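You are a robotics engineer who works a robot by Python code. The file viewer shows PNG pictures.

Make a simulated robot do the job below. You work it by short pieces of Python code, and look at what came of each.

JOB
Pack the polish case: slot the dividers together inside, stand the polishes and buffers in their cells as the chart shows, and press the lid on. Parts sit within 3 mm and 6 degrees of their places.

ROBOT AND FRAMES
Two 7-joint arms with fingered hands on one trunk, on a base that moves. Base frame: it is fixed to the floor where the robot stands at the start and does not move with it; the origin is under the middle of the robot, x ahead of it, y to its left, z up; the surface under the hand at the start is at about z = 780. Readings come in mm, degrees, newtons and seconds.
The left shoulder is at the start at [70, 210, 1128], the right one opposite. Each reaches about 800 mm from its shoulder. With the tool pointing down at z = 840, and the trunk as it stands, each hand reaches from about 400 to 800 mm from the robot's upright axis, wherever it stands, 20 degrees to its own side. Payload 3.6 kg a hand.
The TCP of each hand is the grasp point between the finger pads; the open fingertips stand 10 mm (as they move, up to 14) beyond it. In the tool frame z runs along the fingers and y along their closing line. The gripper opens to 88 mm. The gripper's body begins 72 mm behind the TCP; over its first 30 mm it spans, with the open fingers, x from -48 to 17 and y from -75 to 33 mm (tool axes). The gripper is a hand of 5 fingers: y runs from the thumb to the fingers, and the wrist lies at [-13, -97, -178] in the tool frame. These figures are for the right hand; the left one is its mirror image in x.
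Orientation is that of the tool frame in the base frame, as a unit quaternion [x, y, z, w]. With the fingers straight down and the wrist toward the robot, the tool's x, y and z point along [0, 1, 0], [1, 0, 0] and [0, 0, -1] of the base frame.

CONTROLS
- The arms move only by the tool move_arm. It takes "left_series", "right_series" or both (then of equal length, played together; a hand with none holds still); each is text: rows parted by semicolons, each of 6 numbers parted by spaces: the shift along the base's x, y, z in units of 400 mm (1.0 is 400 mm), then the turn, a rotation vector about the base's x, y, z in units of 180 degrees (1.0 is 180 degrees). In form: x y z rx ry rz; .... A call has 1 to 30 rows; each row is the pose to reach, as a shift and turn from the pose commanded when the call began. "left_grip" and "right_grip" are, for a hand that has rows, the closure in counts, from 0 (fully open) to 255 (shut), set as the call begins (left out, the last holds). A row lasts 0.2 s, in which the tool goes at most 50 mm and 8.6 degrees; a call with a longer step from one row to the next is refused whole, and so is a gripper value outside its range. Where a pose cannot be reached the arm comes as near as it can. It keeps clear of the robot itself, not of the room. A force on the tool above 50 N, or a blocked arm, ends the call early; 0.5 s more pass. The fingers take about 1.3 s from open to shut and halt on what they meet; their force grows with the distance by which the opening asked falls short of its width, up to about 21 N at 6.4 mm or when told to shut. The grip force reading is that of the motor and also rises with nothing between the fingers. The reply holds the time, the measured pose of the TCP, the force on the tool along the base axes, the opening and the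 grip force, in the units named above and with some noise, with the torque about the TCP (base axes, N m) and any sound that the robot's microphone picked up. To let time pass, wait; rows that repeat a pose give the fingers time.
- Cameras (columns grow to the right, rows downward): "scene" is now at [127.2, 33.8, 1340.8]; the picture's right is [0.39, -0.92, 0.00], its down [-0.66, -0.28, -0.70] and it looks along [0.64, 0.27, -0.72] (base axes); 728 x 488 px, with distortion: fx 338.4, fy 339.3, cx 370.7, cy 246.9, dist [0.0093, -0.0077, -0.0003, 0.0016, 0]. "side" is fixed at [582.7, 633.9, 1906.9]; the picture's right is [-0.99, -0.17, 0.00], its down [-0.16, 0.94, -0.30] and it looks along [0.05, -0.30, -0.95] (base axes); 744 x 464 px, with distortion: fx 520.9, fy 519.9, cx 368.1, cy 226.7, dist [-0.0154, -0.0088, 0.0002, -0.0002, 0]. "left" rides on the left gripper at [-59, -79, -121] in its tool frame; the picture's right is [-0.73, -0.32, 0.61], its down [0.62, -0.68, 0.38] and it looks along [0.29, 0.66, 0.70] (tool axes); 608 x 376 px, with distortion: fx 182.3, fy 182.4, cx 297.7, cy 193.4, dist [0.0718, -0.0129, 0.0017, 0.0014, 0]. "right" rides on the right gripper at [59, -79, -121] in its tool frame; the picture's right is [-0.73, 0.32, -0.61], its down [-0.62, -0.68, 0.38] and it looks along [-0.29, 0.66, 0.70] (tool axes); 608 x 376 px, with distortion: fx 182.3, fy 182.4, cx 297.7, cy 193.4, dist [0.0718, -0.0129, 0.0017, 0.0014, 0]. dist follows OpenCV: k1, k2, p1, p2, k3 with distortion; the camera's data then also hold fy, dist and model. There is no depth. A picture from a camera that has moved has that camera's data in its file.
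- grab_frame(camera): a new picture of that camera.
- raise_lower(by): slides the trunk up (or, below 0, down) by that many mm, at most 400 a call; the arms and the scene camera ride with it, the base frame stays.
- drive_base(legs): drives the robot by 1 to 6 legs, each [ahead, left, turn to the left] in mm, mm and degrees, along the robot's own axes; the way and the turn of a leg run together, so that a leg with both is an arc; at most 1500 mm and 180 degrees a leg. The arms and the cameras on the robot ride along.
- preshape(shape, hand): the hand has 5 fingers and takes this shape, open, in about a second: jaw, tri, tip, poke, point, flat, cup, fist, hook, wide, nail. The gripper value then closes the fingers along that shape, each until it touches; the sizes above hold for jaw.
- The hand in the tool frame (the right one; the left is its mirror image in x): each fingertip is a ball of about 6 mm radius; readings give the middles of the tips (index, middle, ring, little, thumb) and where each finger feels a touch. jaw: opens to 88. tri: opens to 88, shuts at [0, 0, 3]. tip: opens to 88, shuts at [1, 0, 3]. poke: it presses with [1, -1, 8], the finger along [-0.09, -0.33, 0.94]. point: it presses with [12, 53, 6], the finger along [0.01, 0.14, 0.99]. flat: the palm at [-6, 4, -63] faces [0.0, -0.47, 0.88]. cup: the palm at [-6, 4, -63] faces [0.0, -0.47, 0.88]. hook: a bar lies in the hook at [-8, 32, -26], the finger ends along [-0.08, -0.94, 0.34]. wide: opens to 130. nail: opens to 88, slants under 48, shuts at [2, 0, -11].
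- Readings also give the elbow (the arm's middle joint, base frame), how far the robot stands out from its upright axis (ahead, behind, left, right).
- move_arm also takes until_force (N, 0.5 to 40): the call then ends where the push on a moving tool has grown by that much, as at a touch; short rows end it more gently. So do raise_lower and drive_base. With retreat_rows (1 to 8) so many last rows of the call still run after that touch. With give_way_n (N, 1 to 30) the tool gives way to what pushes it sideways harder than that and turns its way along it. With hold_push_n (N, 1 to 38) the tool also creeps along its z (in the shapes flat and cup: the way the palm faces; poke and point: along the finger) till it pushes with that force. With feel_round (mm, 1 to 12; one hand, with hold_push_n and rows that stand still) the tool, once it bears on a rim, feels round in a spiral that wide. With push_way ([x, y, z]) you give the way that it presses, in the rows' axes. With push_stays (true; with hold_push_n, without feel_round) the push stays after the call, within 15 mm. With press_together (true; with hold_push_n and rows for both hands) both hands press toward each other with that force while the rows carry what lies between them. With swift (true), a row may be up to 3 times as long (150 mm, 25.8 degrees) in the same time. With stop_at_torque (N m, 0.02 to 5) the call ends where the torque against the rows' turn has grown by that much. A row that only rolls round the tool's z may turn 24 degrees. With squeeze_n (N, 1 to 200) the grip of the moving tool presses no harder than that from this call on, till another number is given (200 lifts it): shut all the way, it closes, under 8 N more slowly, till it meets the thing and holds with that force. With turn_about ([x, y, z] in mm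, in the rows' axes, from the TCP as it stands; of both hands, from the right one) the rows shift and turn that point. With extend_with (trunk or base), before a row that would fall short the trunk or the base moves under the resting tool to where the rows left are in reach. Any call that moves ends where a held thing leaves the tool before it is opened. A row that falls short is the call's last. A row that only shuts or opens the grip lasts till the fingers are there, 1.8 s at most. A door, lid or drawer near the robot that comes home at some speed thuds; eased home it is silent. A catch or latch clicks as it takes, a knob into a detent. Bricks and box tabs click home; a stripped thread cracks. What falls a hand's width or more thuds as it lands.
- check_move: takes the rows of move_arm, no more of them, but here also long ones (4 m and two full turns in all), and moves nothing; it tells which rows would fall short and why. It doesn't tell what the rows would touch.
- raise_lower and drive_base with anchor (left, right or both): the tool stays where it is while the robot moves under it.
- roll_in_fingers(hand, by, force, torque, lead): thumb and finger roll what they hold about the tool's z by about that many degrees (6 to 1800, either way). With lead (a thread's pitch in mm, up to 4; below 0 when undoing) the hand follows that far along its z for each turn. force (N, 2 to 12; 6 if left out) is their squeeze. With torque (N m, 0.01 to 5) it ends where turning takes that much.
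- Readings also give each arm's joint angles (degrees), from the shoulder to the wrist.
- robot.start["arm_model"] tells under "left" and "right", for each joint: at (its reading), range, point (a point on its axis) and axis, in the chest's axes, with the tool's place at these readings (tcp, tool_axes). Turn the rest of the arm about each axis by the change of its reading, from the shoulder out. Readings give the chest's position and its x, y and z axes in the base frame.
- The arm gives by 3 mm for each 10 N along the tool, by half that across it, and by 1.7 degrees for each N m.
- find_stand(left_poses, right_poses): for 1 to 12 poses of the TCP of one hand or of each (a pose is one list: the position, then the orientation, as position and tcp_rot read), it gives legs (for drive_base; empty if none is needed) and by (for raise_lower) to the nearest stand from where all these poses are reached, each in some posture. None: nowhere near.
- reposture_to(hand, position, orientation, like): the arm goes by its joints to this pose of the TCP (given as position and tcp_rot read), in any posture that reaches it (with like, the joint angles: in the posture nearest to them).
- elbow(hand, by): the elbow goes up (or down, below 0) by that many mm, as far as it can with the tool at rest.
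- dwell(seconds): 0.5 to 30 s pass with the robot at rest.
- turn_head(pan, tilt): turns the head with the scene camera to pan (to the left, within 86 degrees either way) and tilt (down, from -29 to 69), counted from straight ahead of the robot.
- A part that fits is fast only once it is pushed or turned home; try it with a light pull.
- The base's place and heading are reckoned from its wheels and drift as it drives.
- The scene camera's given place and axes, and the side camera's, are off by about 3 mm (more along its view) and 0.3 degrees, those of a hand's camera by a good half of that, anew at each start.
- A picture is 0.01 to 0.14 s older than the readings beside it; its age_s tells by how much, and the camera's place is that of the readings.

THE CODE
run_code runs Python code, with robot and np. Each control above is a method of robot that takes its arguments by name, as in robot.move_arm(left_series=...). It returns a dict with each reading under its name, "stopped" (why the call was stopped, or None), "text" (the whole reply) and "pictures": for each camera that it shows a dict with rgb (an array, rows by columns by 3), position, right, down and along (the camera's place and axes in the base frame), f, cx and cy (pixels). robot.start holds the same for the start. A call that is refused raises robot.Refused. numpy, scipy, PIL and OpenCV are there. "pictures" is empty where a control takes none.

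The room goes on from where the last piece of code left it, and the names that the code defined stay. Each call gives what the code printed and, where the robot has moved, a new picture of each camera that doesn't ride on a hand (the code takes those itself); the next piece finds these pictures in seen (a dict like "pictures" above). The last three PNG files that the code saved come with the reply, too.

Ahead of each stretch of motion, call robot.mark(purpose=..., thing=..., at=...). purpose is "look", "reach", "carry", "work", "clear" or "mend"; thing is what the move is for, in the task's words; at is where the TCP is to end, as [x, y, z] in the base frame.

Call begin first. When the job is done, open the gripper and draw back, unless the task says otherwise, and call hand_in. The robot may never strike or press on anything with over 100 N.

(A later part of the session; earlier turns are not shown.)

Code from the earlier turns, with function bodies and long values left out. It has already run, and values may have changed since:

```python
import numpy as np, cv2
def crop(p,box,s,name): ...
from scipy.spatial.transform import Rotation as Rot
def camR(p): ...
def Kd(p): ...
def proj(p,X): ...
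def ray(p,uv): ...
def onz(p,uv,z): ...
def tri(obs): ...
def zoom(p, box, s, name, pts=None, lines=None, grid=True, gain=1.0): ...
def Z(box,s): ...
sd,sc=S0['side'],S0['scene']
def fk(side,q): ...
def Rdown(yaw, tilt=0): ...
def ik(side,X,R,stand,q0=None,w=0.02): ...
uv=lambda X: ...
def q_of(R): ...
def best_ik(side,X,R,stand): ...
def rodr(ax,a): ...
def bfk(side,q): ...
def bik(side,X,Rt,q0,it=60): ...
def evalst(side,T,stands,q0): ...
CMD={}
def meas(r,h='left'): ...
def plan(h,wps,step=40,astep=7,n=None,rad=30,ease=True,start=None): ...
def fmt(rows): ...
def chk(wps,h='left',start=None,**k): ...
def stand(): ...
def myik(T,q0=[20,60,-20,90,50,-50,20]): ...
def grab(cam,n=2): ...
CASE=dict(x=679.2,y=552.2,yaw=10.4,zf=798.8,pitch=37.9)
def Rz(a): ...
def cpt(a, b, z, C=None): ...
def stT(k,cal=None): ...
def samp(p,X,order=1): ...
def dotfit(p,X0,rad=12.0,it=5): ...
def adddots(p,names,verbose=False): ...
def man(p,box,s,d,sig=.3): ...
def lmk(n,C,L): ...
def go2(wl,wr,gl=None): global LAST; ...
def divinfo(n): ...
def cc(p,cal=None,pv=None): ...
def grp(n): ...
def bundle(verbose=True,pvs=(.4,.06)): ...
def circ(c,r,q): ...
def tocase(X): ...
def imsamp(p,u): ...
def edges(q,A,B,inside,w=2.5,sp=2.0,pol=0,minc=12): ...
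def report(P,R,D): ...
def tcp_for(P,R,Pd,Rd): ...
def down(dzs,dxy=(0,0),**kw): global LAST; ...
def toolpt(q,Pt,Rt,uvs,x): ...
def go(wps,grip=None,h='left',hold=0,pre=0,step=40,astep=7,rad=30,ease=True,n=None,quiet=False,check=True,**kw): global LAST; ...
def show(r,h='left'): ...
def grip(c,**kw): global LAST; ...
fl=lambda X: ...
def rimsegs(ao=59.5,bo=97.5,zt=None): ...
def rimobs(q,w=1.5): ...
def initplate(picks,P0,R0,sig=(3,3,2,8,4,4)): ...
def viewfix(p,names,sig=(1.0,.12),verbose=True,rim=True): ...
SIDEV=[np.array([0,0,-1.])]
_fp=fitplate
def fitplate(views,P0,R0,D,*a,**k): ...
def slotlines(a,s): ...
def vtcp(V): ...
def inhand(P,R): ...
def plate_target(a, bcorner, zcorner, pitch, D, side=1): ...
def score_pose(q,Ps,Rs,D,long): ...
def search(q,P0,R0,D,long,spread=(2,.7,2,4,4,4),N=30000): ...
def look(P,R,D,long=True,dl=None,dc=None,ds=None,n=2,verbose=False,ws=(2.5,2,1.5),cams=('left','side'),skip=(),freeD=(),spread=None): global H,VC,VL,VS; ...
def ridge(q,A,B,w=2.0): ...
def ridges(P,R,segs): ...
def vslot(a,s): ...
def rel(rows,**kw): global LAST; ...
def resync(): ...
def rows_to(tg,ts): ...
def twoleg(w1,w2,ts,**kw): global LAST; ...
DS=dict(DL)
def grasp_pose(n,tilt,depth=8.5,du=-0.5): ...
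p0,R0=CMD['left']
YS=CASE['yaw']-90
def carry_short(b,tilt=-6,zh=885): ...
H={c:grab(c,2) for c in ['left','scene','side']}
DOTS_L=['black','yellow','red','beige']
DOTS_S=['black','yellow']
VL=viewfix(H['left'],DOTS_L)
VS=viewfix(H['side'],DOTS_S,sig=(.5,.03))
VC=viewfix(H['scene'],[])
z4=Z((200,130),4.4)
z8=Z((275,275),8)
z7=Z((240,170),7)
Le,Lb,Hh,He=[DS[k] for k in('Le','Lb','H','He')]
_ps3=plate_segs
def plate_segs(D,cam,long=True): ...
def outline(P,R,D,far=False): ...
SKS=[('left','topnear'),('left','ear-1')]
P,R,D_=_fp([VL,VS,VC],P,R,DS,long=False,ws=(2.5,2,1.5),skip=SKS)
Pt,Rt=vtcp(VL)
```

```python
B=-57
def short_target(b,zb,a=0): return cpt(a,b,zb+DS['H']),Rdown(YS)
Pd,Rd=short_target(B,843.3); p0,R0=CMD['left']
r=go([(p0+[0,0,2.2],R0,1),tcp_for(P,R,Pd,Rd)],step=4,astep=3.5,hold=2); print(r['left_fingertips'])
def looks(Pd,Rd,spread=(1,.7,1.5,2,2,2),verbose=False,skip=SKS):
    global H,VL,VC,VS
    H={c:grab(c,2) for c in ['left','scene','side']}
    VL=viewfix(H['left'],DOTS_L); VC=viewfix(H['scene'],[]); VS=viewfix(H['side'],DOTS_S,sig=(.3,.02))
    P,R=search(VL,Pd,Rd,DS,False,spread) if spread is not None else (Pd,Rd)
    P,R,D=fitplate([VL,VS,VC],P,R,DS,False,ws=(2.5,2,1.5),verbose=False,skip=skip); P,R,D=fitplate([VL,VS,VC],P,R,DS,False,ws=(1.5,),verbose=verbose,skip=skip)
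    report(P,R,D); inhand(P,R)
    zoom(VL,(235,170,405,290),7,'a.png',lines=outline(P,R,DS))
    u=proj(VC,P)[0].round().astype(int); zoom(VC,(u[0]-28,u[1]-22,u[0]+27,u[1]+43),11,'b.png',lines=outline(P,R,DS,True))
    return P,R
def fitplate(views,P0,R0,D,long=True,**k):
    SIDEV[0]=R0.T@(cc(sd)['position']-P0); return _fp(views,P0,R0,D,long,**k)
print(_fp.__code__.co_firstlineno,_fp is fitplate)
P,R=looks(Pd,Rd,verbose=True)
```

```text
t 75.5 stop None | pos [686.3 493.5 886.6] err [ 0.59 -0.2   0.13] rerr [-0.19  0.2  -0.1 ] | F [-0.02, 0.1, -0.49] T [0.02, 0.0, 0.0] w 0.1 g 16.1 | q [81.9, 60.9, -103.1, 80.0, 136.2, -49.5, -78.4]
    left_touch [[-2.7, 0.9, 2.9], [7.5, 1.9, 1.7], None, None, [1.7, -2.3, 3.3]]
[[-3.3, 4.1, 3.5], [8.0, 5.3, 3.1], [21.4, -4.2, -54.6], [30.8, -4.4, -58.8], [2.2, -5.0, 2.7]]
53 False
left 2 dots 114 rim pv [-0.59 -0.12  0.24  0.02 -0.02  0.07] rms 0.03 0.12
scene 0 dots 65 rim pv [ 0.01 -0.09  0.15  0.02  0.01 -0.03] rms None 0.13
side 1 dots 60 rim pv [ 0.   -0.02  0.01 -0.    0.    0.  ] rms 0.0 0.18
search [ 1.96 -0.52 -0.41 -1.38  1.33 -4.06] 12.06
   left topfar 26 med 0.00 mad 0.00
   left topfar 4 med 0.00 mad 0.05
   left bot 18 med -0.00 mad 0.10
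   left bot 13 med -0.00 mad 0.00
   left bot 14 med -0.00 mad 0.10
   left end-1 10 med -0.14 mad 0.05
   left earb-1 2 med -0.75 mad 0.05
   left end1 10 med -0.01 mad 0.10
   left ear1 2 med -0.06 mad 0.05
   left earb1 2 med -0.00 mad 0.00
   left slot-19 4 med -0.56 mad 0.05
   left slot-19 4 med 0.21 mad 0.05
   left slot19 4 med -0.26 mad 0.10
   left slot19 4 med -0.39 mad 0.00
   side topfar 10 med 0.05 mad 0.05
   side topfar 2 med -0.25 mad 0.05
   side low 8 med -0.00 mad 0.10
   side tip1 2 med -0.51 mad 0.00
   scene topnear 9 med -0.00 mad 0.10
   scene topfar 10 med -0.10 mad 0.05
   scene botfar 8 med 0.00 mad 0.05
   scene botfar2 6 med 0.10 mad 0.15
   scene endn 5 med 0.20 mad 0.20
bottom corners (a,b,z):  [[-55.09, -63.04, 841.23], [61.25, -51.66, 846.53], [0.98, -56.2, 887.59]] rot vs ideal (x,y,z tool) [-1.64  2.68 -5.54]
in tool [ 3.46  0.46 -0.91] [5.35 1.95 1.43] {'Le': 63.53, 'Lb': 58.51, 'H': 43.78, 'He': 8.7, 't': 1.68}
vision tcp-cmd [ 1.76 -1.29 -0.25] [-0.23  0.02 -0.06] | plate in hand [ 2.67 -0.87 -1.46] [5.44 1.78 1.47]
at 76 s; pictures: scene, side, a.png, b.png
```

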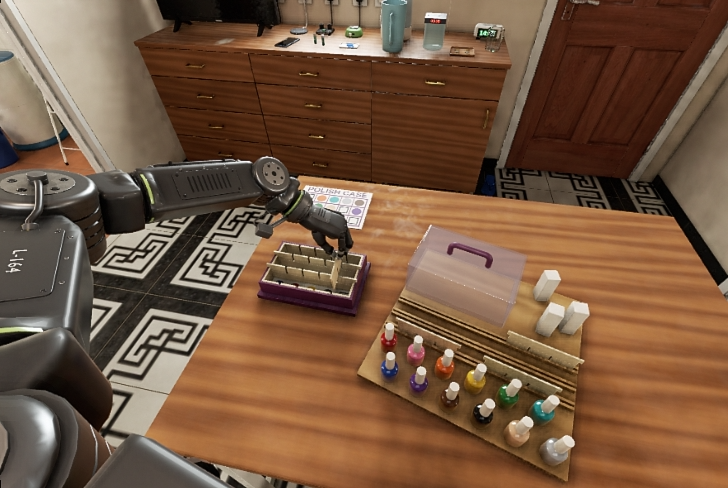

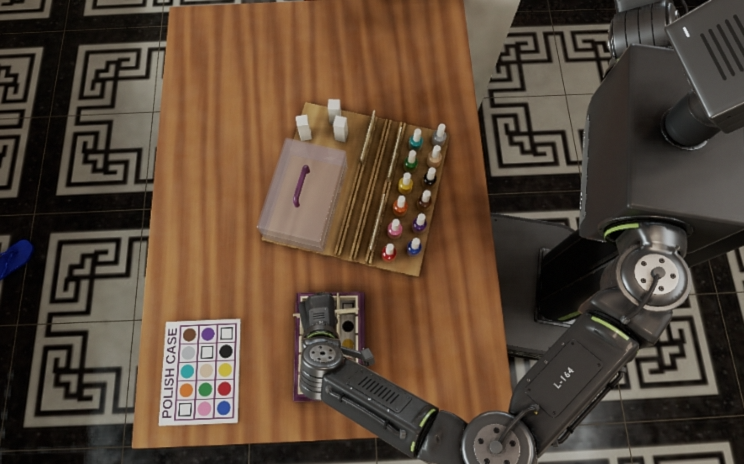

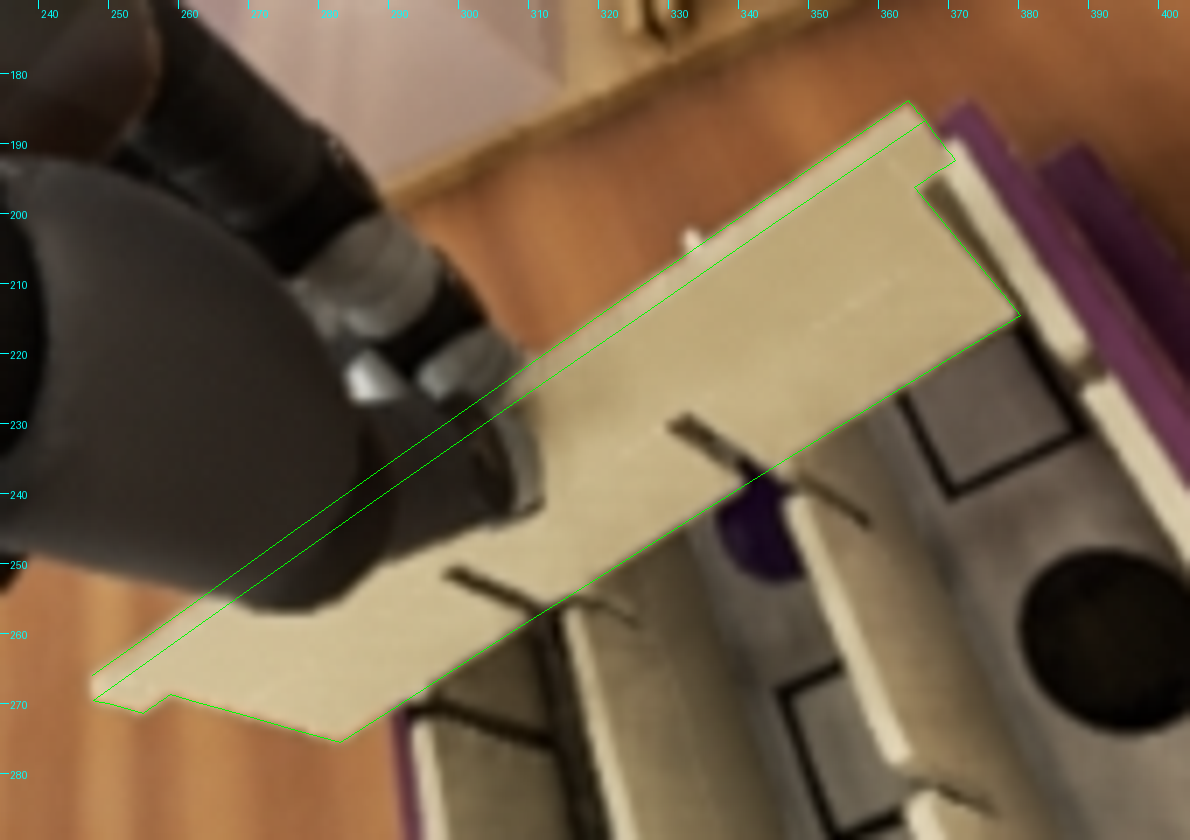

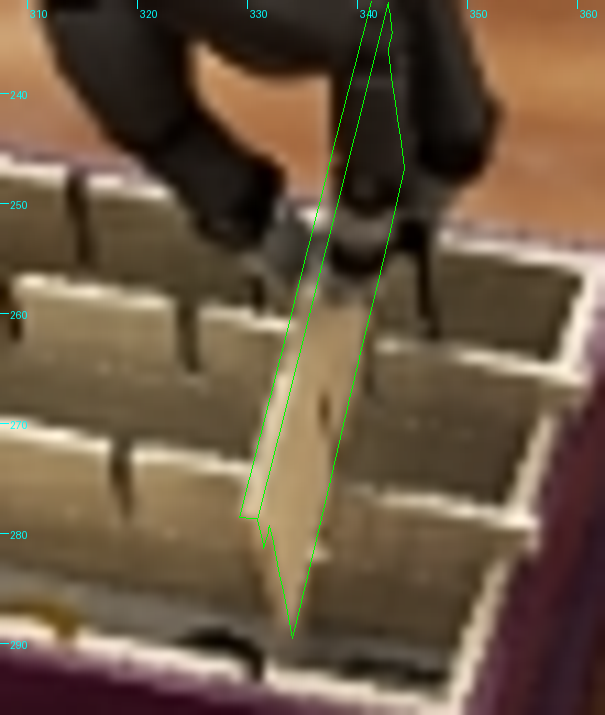

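```python
Pd,Rd=short_target(B,844.5)
r=go([tcp_for(P,R,Pd,Rd)],step=4,astep=3.5,hold=2,squeeze_n=9); print(r['left_fingertips'])
P,R=looks(Pd,Rd,spread=(1.5,.7,1.5,3,3,4))
```

```text
t 76.8 stop None | pos [685.5 491.7 886.5] err [ 0.69 -1.45 -0.86] rerr [ 0.06  0.16 -0.15] | F [-0.13, 0.25, -0.34] T [-0.02, 0.01, 0.0] w 0.1 g 9.4 | q [83.0, 57.2, -104.4, 74.8, 137.1, -56.6, -81.4]
    left_touch [[-7.2, 0.1, 3.3], [6.8, 1.9, 3.0], None, None, [-0.4, -2.0, 2.6]]
[[-8.1, 3.9, 4.1], [6.8, 5.9, 2.8], [21.4, -4.2, -54.6], [30.8, -4.4, -58.8], [0.8, -5.5, 2.5]]
left 2 dots 119 rim pv [-1.83 -0.88  1.72  0.01 -0.03  0.02] rms 0.1 0.18
scene 0 dots 64 rim pv [ 0.    0.02  0.14  0.03  0.01 -0.02] rms None 0.2
side 1 dots 30 rim pv [ 0.02 -0.04 -0.01 -0.   -0.   -0.  ] rms 0.02 0.24
search [-3.18  1.39  1.26 -0.5  -3.27  6.15] 12.85
bottom corners (a,b,z):  [[-64.03, -51.52, 847.99], [52.14, -63.57, 840.83], [-3.22, -57.18, 888.1]] rot vs ideal (x,y,z tool) [-0.65 -3.55  5.89]
in tool [ 0.34 -0.55 -1.67] [ 4.61 -1.98  7.11] {'Le': 63.53, 'Lb': 58.51, 'H': 43.78, 'He': 8.7, 't': 1.68}
vision tcp-cmd [ 1.45 -1.87 -0.47] [ 0.1  -0.01 -0.09] | plate in hand [-0.3  -1.16 -1.31] [ 4.6  -2.15  7.16]
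at 77 s; pictures: scene, side, a.png, b.png
```

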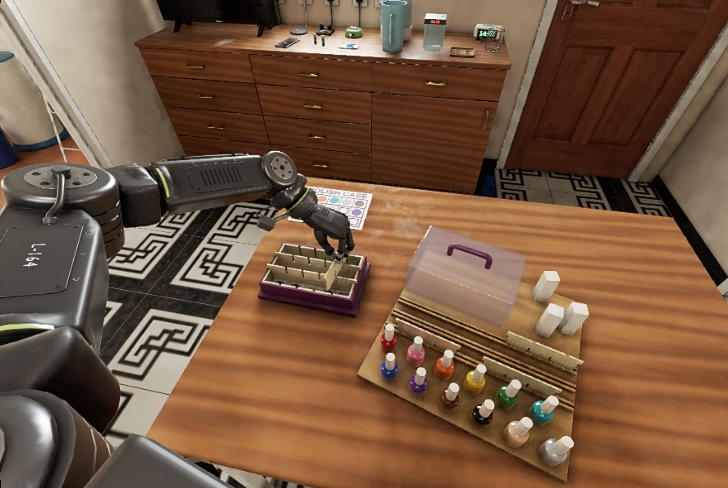

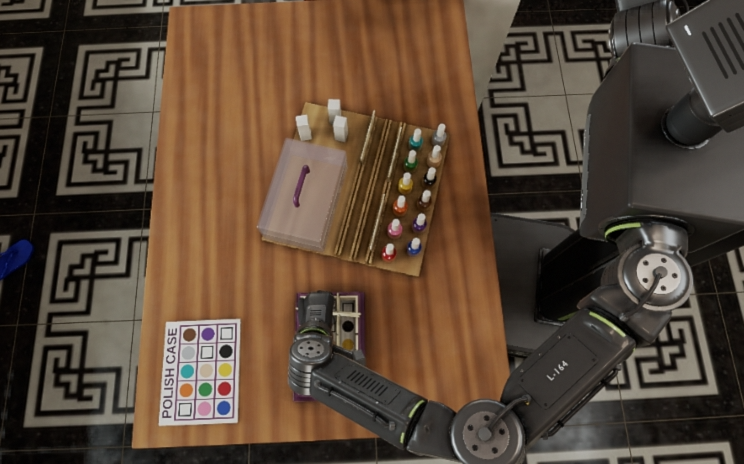

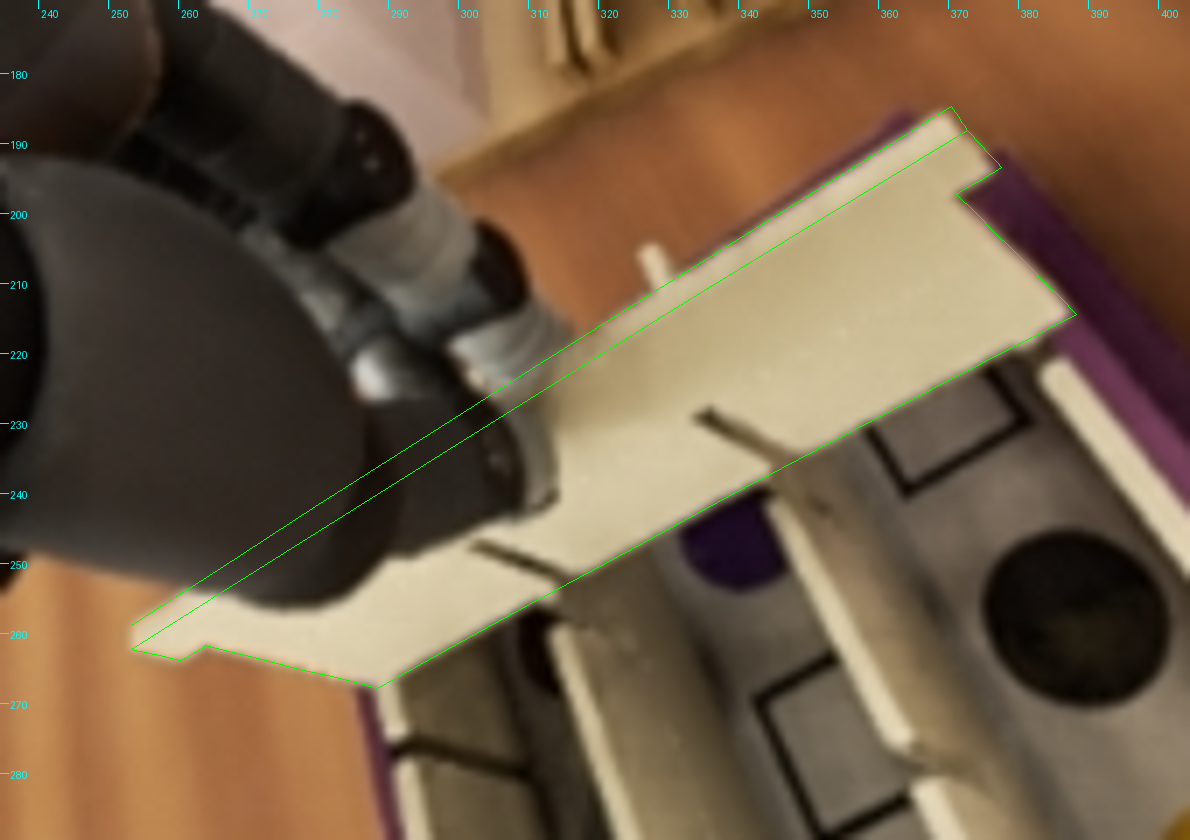

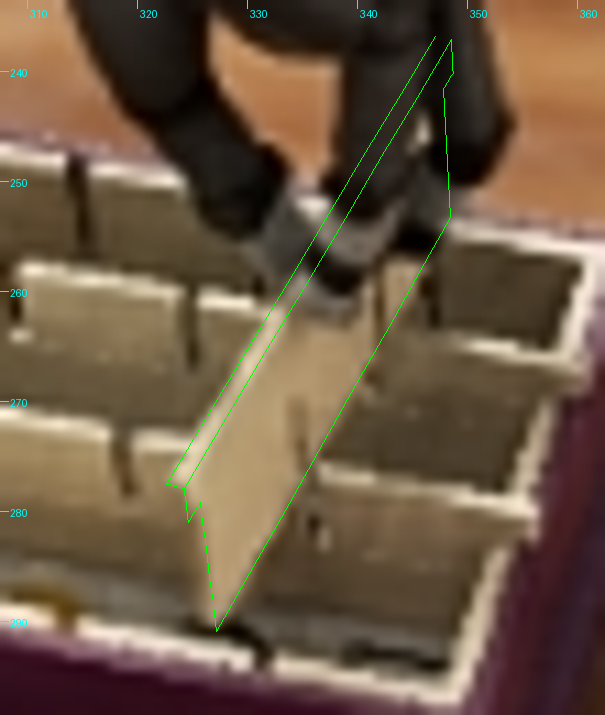

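```python
Pd,Rd=short_target(B,843.5)
r=go([tcp_for(P,R,Pd,Rd)],step=4,astep=4,hold=2); print(r['left_fingertips'])
P,R=looks(Pd,Rd,spread=(1.5,.7,1.5,3,3,4))
```

```text
t 77.7 stop None | pos [688.7 493.  886.2] err [ 0.78 -0.82 -0.3 ] rerr [-0.13  0.12  0.02] | F [-0.01, -0.06, -0.07] T [0.02, 0.01, -0.01] w 0.1 g 9.2 | q [83.4, 60.5, -105.1, 81.0, 133.5, -47.6, -76.1]
    left_touch [[-8.6, -0.2, 2.9], [7.0, 1.9, 2.4], None, None, [0.1, -2.4, 3.1]]
[[-7.9, 3.3, 4.2], [6.8, 5.9, 2.8], [21.4, -4.2, -54.6], [30.8, -4.4, -58.8], [0.8, -5.5, 2.5]]
left 2 dots 134 rim pv [-1.06 -1.03  0.76  0.06 -0.1  -0.02] rms 0.04 0.2
scene 0 dots 66 rim pv [ 0.01  0.09  0.06  0.03  0.02 -0.01] rms None 0.18
side 1 dots 60 rim pv [ 0.    0.02  0.01  0.   -0.    0.  ] rms 0.01 0.18
search [ 0.62  0.21  0.49 -0.77  0.05  1.07] 12.71
bottom corners (a,b,z):  [[-57.92, -56.66, 842.83], [59.08, -58.12, 842.17], [0.83, -56.92, 886.28]] rot vs ideal (x,y,z tool) [-0.62 -0.33  0.71]
in tool [ 1.07 -0.13 -0.06] [ 4.18 -2.38  7.96] {'Le': 63.53, 'Lb': 58.51, 'H': 43.78, 'He': 8.7, 't': 1.68}
vision tcp-cmd [ 1.55 -1.61 -1.08] [-0.1  -0.   -0.15] | plate in hand [ 0.6  -1.04 -0.93] [ 4.19 -2.5   7.79]
at 78 s; pictures: scene, side, a.png, b.png
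```

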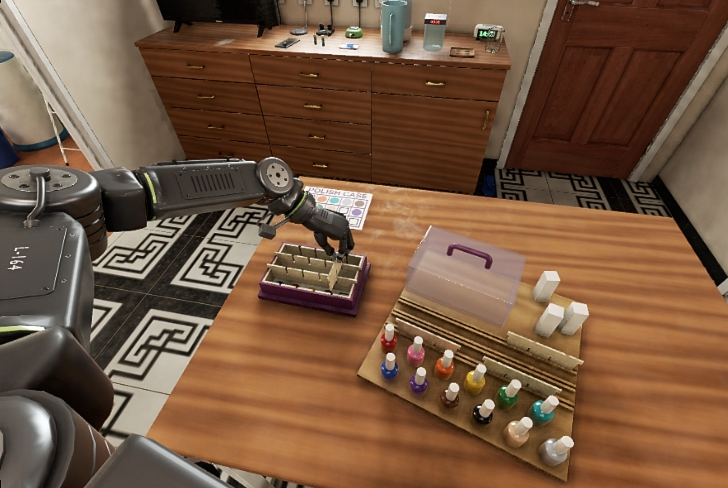

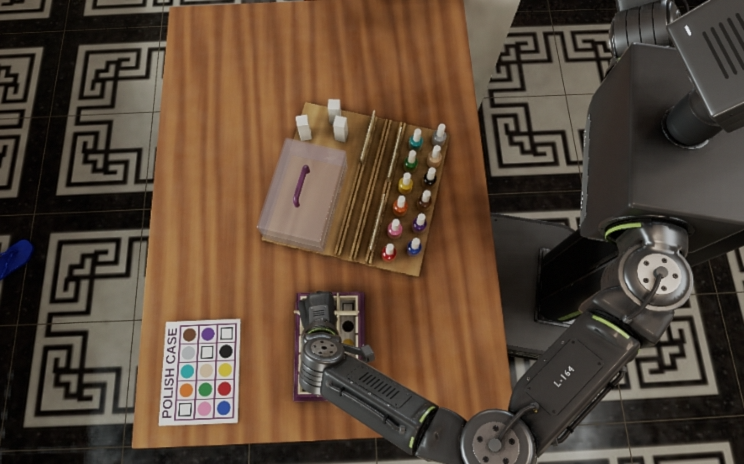

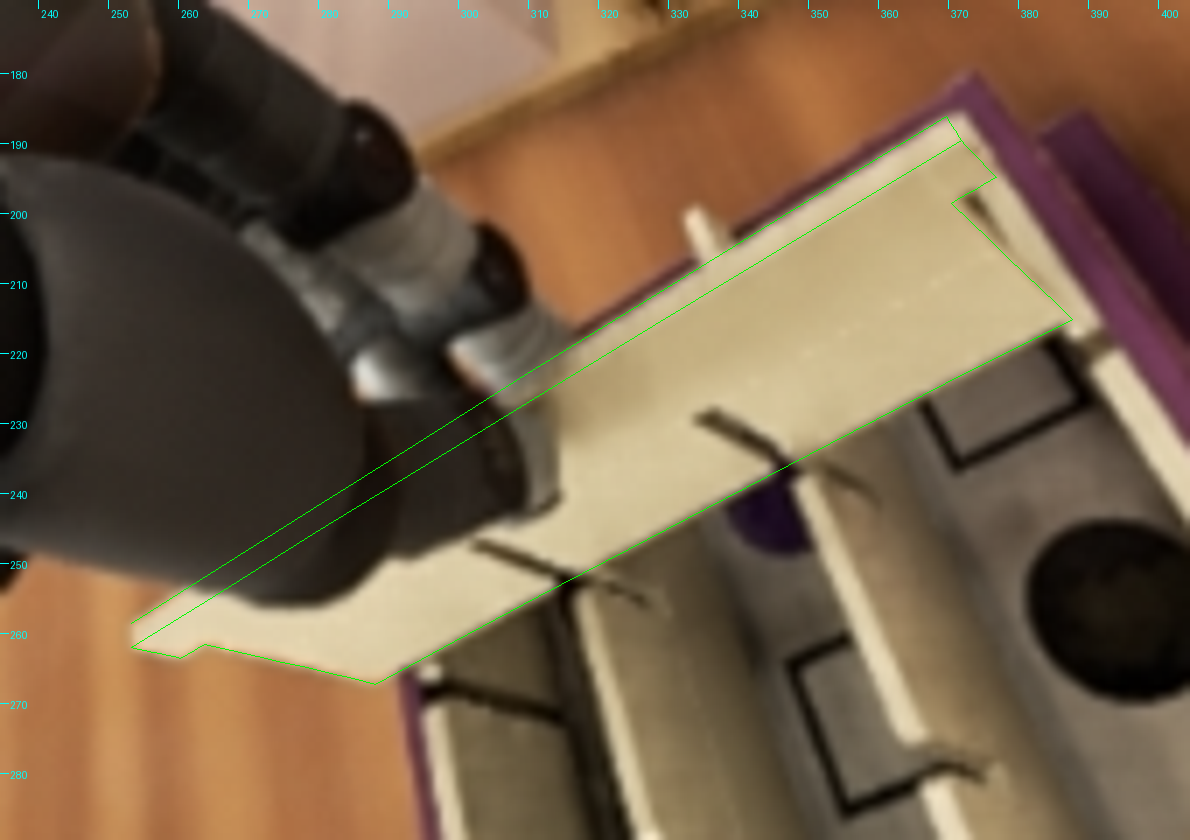

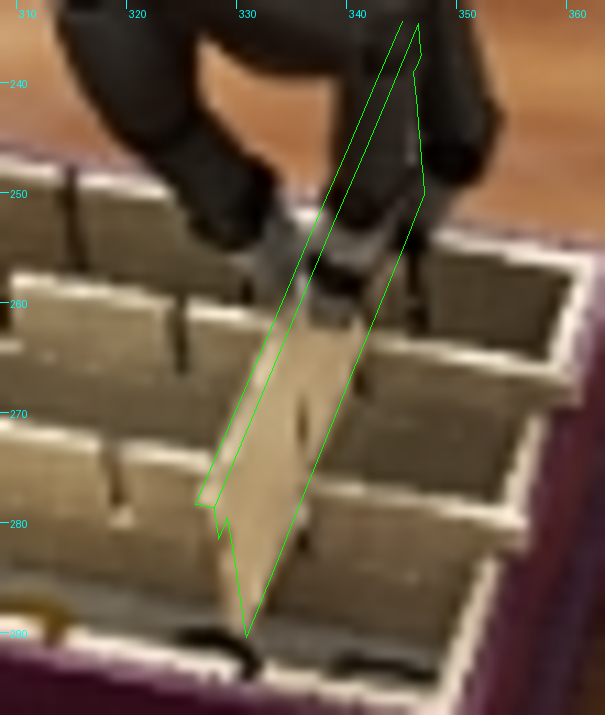

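```python
Pd,Rd=short_target(B,832.8)
w1=tcp_for(P,R,*short_target(B,842.0)); w2=tcp_for(P,R,Pd,Rd)
r=twoleg(w1,w2,(0,.3,.7,1,1,1)); print(r['left_fingertips'])
P,R=looks(Pd,Rd,spread=(1,.7,1.5,1.5,1.5,2))
```

```text
t 79.1 stop None | pos [687.2 493.9 874.9] err [ 0.08  0.33 -1.9 ] rerr [-0.19  0.1  -0.1 ] | F [0.24, -0.12, -0.02] T [-0.02, -0.05, 0.0] w 0.1 g 9.0 | q [82.5, 60.3, -105.4, 81.3, 132.4, -45.8, -75.5]
    left_touch [[-6.8, 0.0, 2.4], [7.1, 1.5, 2.5], None, None, [0.0, -1.3, 3.2]]
[[-7.6, 3.3, 3.3], [6.8, 5.9, 2.8], [21.4, -4.2, -54.6], [30.8, -4.4, -58.8], [0.8, -5.5, 2.5]]
left 2 dots 143 rim pv [-1.47 -1.86  1.9  -0.02 -0.06  0.02] rms 0.08 0.12
scene 0 dots 61 rim pv [ 0.02 -0.    0.12  0.02  0.01 -0.02] rms None 0.2
side 1 dots 62 rim pv [-0.01  0.01  0.03  0.    0.    0.  ] rms 0.02 0.19
search [ 0.72  0.06 -0.32 -0.56  0.08  0.34] 12.49
bottom corners (a,b,z):  [[-58.05, -56.96, 832.4], [58.96, -56.68, 832.68], [0.35, -56.84, 876.32]] rot vs ideal (x,y,z tool) [ 0.02  0.14 -0.13]
in tool [ 1.8   1.16 -1.27] [ 4.26 -2.23  7.71] {'Le': 63.53, 'Lb': 58.51, 'H': 43.78, 'He': 8.7, 't': 1.68}
vision tcp-cmd [ 1.96 -1.26 -1.24] [-0.07 -0.04 -0.05] | plate in hand [ 0.49 -0.98 -0.82] [ 4.18 -2.41  7.76]
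at 79 s; pictures: scene, side, a.png, b.png
```

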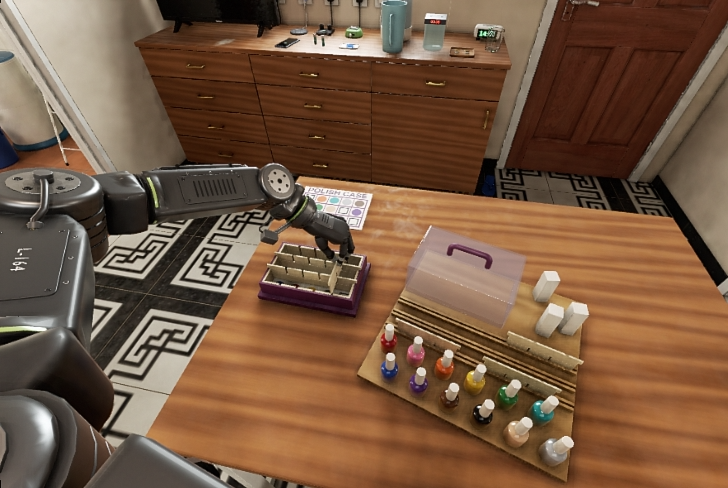

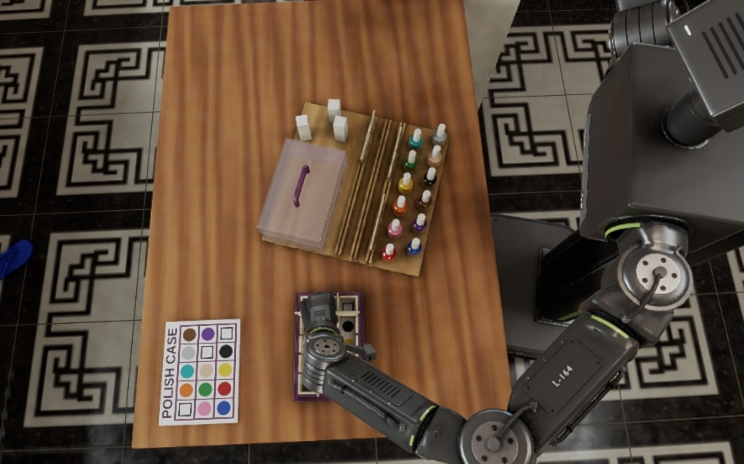

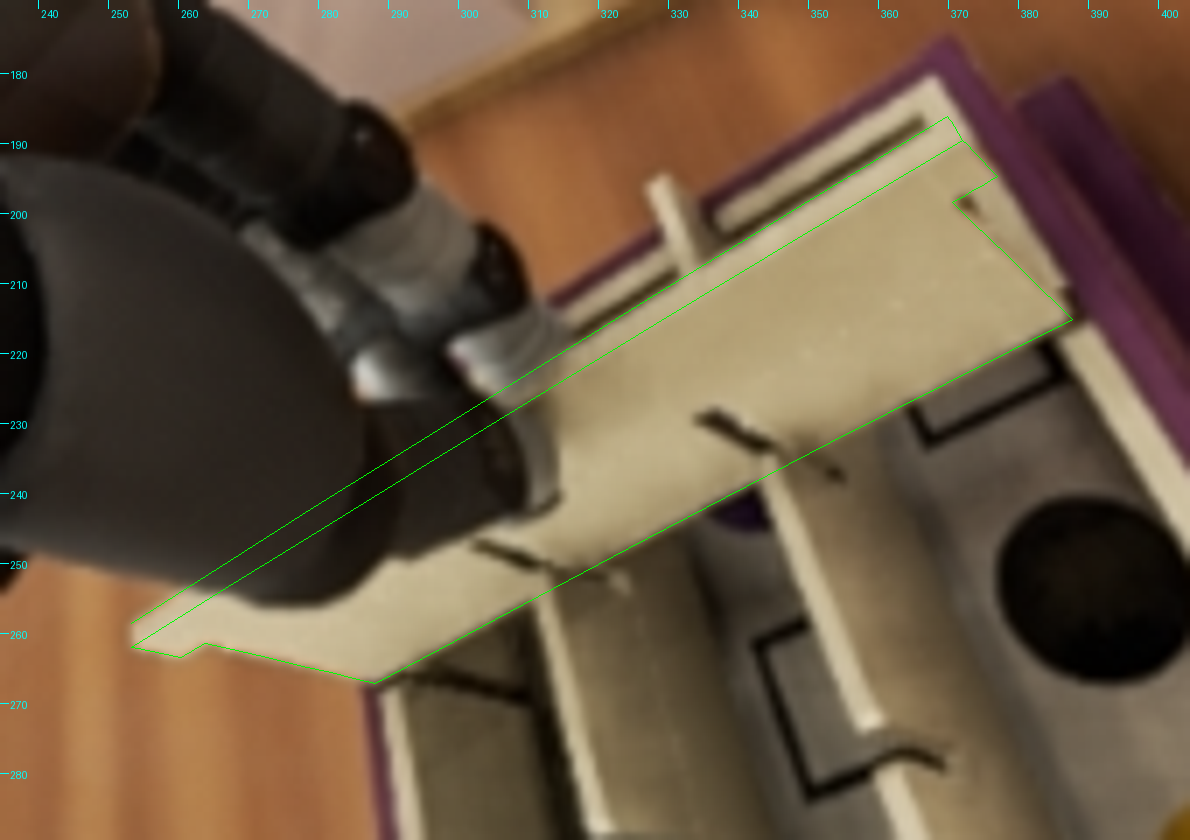

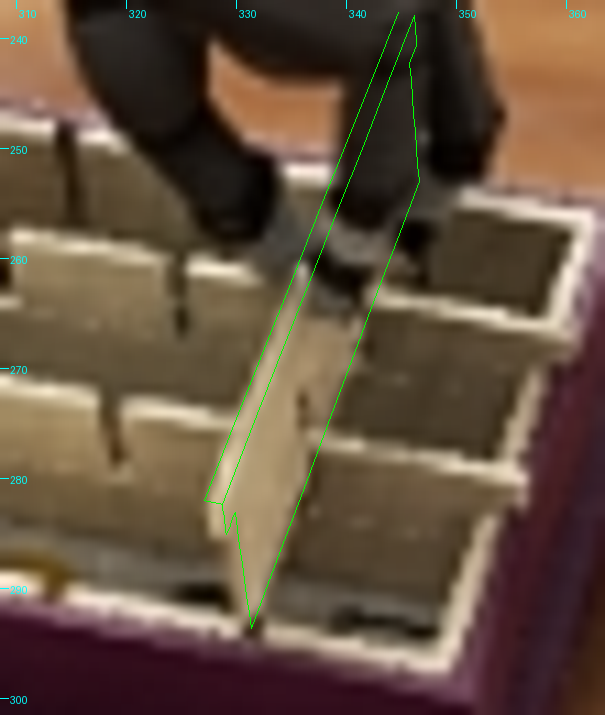

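```python
r=rel([(-.3,-.15,d) for d in(.7,1.7,3,5,8,11,12.5,14,16,18.5,19,19)],until_force=3)
P,R=looks(P+[0,0,-19],R,spread=(1,.7,3,1.5,2,1.5))
if r['stopped']: resync()
```

```text
t 80.6 stop stopped in row 5 (left hand): the force on the tool changed by as much as was asked; the commanded pose now lies on the row's line, as far along as the tool got | pos [686.9 492.8 873.7] err [ 0.05 -0.57 15.9 ] rerr [-0.19  0.1  -0.1 ] | F [0.0, -0.1, 0.7] T [0.02, 0.0, -0.02] w 0.1 g 9.1 | q [82.1, 60.3, -105.1, 81.3, 132.2, -45.7, -75.5]
    left_touch [[-7.3, 1.0, 2.9], [6.5, 2.3, 2.8], None, None, [-0.6, -2.1, 2.4]]
    stopped in row 5 (left hand) the force on the tool changed by as much as was asked; the commanded pose now lies on the row's line, as far along as the tool got
    tips [[-6.8, 3.7, 4.7], [6.8, 5.9, 2.8]] [-0.2, -6.1, 2.0]
left 2 dots 142 rim pv [-0.54 -0.59 -0.2   0.01 -0.01  0.05] rms 0.02 0.11
scene 0 dots 62 rim pv [ 0.01  0.05  0.08  0.03  0.01 -0.02] rms None 0.2
side 1 dots 62 rim pv [-0.01  0.    0.03 -0.    0.    0.  ] rms 0.02 0.19
search [  2.03   1.16 -15.7   -0.2   -0.38  -2.64] 8.59
bottom corners (a,b,z):  [[-58.15, -60.5, 831.28], [58.65, -53.4, 831.6], [0.14, -57.11, 875.22]] rot vs ideal (x,y,z tool) [ 0.2   0.15 -3.48]
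in tool [ 2.19  0.45 -1.41] [ 4.5  -2.08  4.37] {'Le': 63.53, 'Lb': 58.51, 'H': 43.78, 'He': 8.7, 't': 1.68}
vision tcp-cmd [ 1.87 -1.14  0.49] [ 0.01 -0.05 -0.05] | plate in hand [ 0.62 -0.69 -1.06] [ 4.35 -2.29  4.42]
at 81 s; pictures: scene, side, a.png, b.png
```

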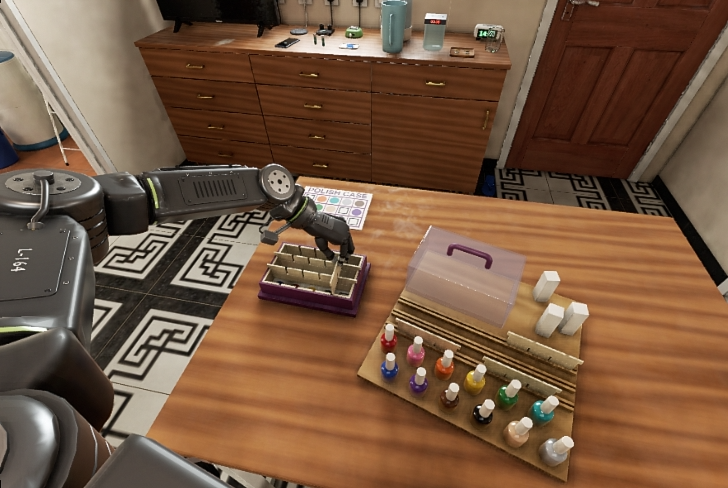

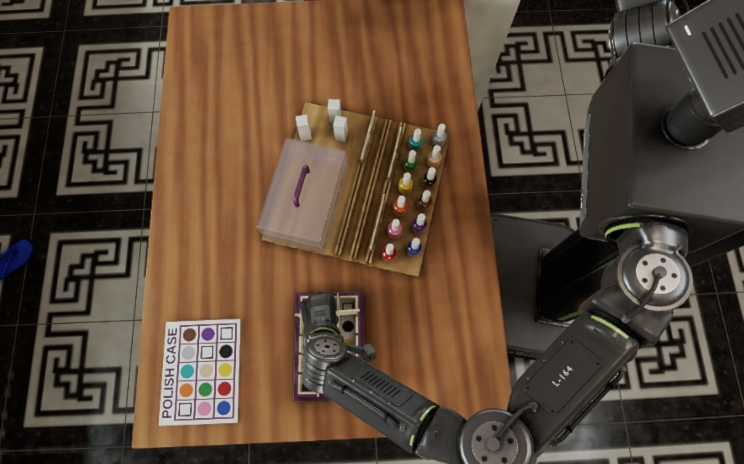

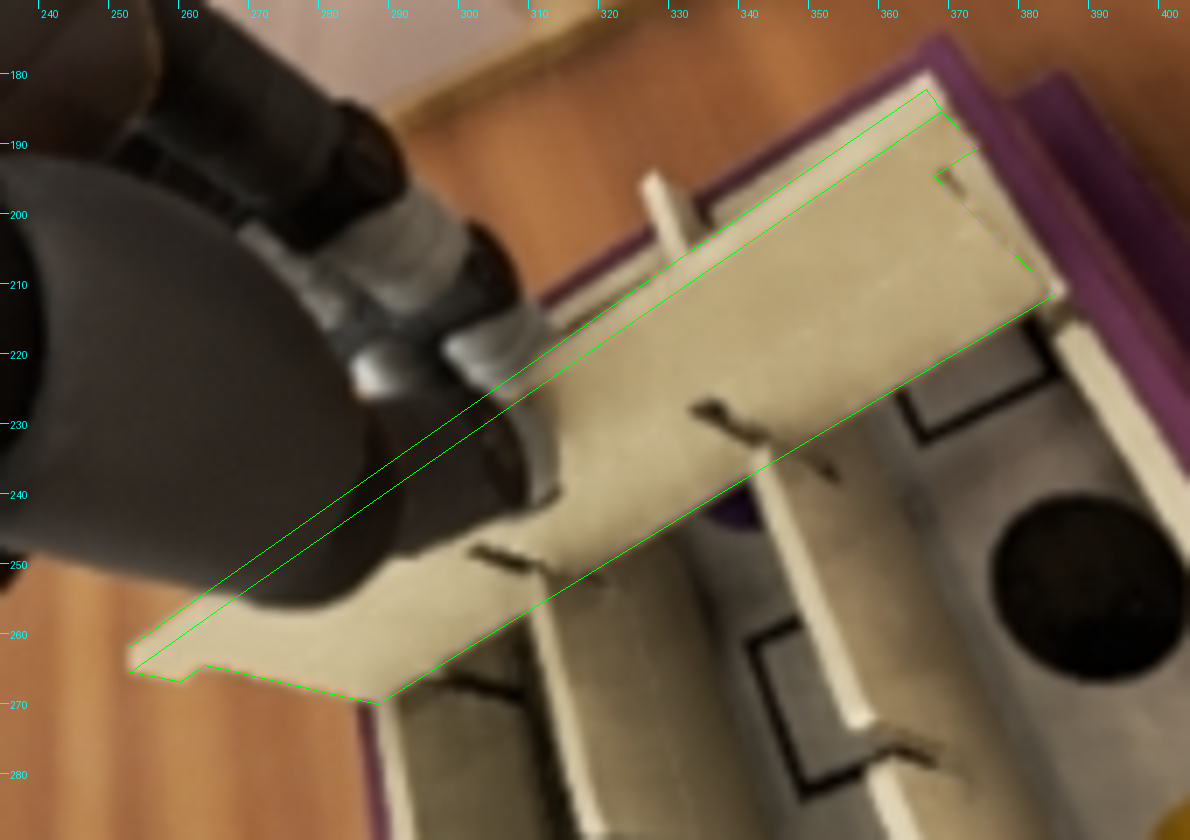

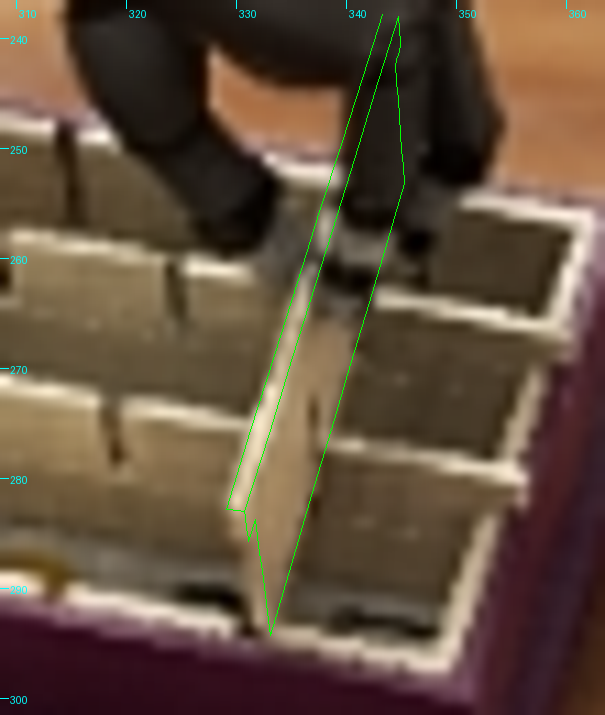

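```python
robot.mark(purpose='mend',thing='short divider',at=fl(cpt(0,B,877)))
Pd,Rd=short_target(B,833.0); p0,R0=CMD['left']
w1=(p0+[0,0,1.8],R0); w2=tcp_for(P,R,Pd,Rd)
r=twoleg(w1,w2,(0,.5,1,1,1)); print(r['left_fingertips'])
P,R=looks(Pd,Rd,spread=(1,.7,1.5,1.5,1.5,3))
```

```text
t 82.2 stop None | pos [687.9 492.8 875.8] err [0.59 0.4  0.04] rerr [0.2  0.26 0.28] | F [0.01, 0.35, -0.05] T [-0.01, -0.03, 0.0] w 0.1 g 9.3 | q [81.6, 59.5, -104.0, 79.6, 133.0, -48.9, -78.7]
    left_touch [[-7.0, 0.3, 3.1], [6.9, 2.0, 2.7], None, None, [0.2, -1.9, 3.4]]
[[-6.8, 3.7, 4.7], [6.8, 5.9, 2.8], [21.4, -4.2, -54.6], [30.8, -4.4, -58.8], [-0.1, -6.2, 3.1]]
left 2 dots 142 rim pv [-1.34 -0.27 -0.18  0.04 -0.03  0.06] rms 0.03 0.1
scene 0 dots 62 rim pv [ 0.03  0.06  0.08  0.03  0.01 -0.01] rms None 0.24
side 1 dots 64 rim pv [-0.    0.01  0.01  0.    0.    0.  ] rms 0.0 0.19
search [ 0.06  0.01  0.12 -0.49  0.86 -0.16] 12.04
bottom corners (a,b,z):  [[-58.47, -56.91, 832.2], [58.53, -56.25, 833.08], [-0.3, -56.78, 876.42]] rot vs ideal (x,y,z tool) [ 0.27  0.43 -0.33]
in tool [ 0.8  -0.35 -0.62] [ 4.48 -1.7   4.29] {'Le': 63.53, 'Lb': 58.51, 'H': 43.78, 'He': 8.7, 't': 1.68}
vision tcp-cmd [ 0.74 -0.1  -0.04] [0.25 0.1  0.4 ] | plate in hand [ 0.79 -0.86 -0.75] [ 4.46 -1.88  4.41]
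at 82 s; pictures: scene, side, a.png, b.png
```

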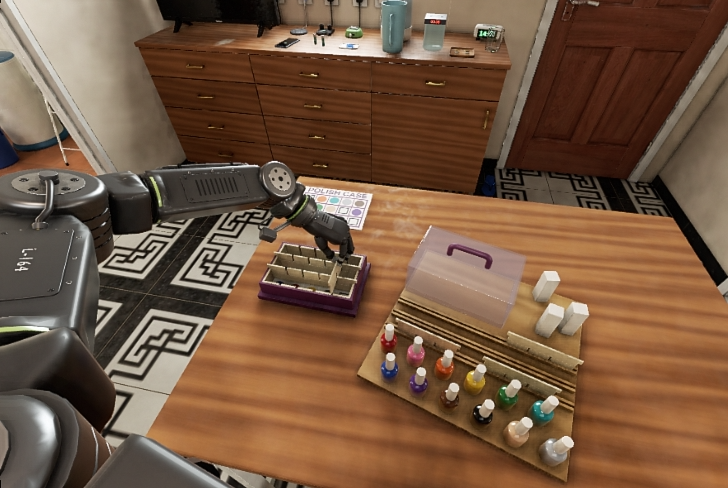

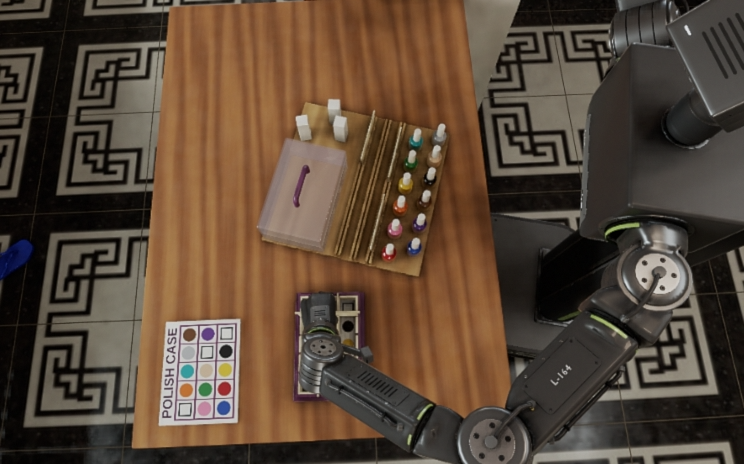

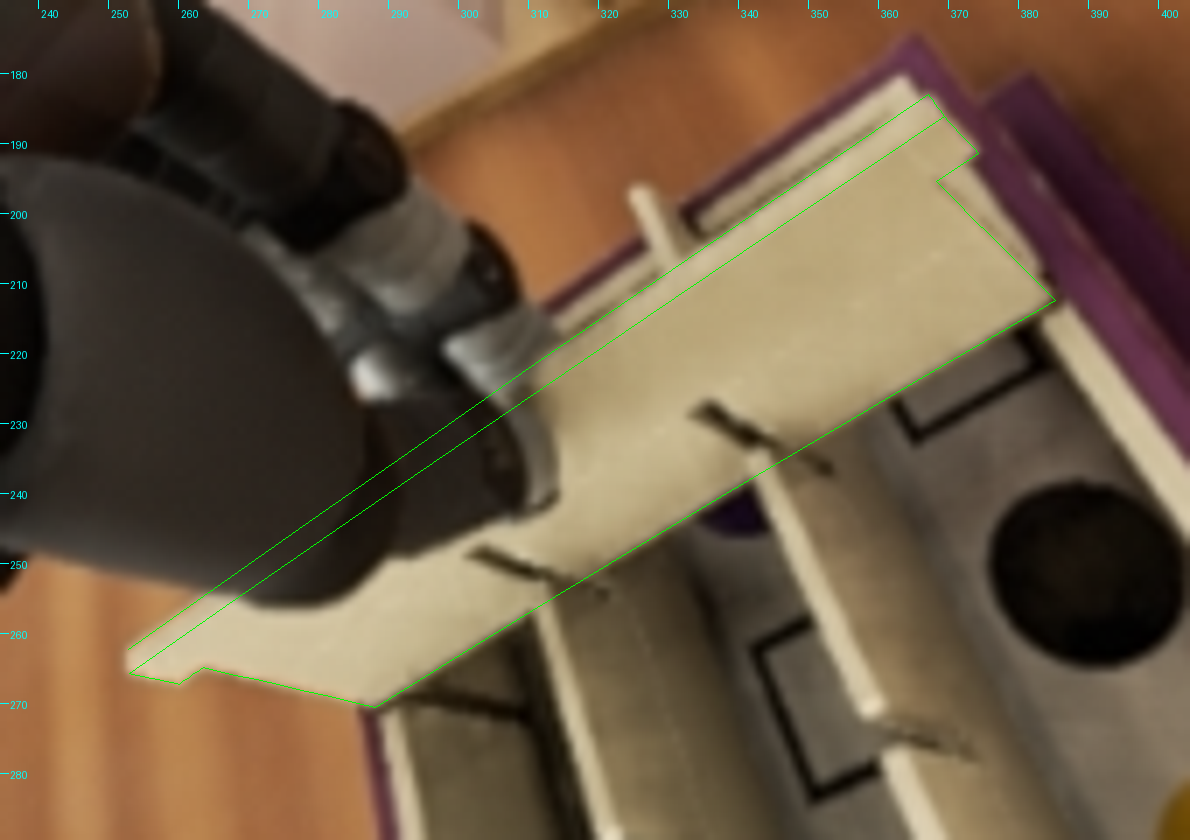

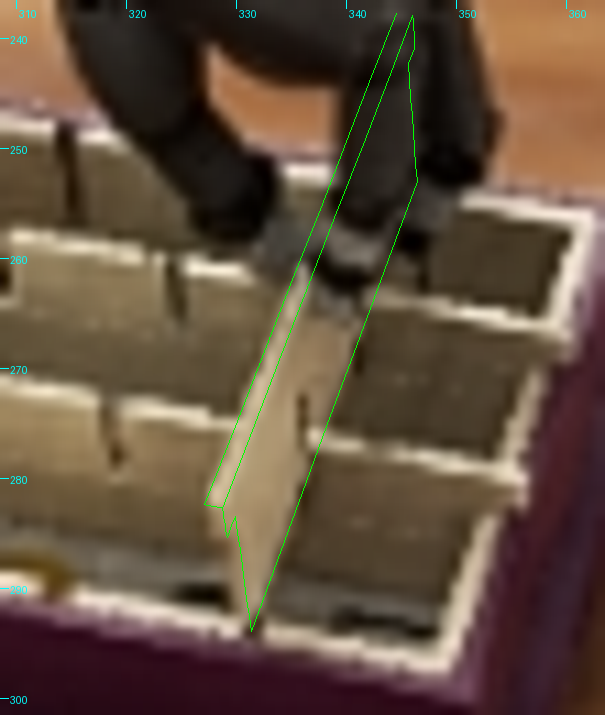

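```python
robot.mark(purpose='carry',thing='short divider',at=fl(cpt(0,B,840)))
def insert(B,z0,z1,steps,**kw):
    w1=tcp_for(P,R,*short_target(B,z0)); w2=tcp_for(P,R,*short_target(B,z1))
    r=twoleg(w1,w2,[d/(z0-z1) for d in steps],**kw); print('    tips',r['left_fingertips'][:2],r['left_fingertips'][4]); return r
r=insert(B,832.3,814.3,(0,1.5,3.5,6.5,10,12,14,16,18,18),until_force=3)
P,R=looks(*short_target(B,814.3 if not r['stopped'] else 814.3+meas(r)[0][2]-CMD['left'][0][2]),spread=(1,.7,2,1.5,2,2.5))
if r['stopped']: resync()
```

```text
t 83.9 stop stopped in row 6 (left hand): the force on the tool changed by as much as was asked; the commanded pose now lies on the row's line, as far along as the tool got | pos [688.7 493.5 870.6] err [ 1.07  1.26 13.17] rerr [-0.2   0.35 -0.  ] | F [0.6, 1.3, 0.8] T [0.0, 0.01, 0.01] w 0.1 g 9.2 | q [80.0, 58.6, -102.8, 77.5, 134.1, -50.0, -80.5]
    left_touch [[-7.6, -0.2, 3.4], [6.9, 2.3, 2.8], None, None, [-0.6, -2.2, 3.2]]
    stopped in row 6 (left hand) the force on the tool changed by as much as was asked; the commanded pose now lies on the row's line, as far along as the tool got
    tips [[-7.6, 3.8, 4.5], [6.8, 5.9, 2.8]] [0.5, -6.0, 3.1]
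left 2 dots 144 rim pv [-1.47 -0.33  0.55  0.01 -0.    0.05] rms 0.02 0.14
scene 0 dots 63 rim pv [ 0.02  0.06  0.11  0.03  0.01 -0.01] rms None 0.19
side 1 dots 51 rim pv [-0.01 -0.01  0.   -0.    0.    0.  ] rms 0.0 0.28
search [ 1.07  0.26 -0.65  0.03 -2.63  0.49] 12.13
bottom corners (a,b,z):  [[-59.74, -56.28, 830.66], [57.09, -57.07, 824.3], [1.05, -57.06, 871.2]] rot vs ideal (x,y,z tool) [ 0.5  -3.11  0.4 ]
in tool [ 1.16  0.49 -0.53] [ 5.46 -4.63  4.3 ] {'Le': 63.53, 'Lb': 58.51, 'H': 43.78, 'He': 8.7, 't': 1.68}
vision tcp-cmd [ 1.43 -0.01 12.86] [-0.07  0.03  0.17] | plate in hand [ 1.15 -0.79 -0.94] [ 5.39 -4.98  4.46]
at 84 s; pictures: scene, side, a.png, b.png
```

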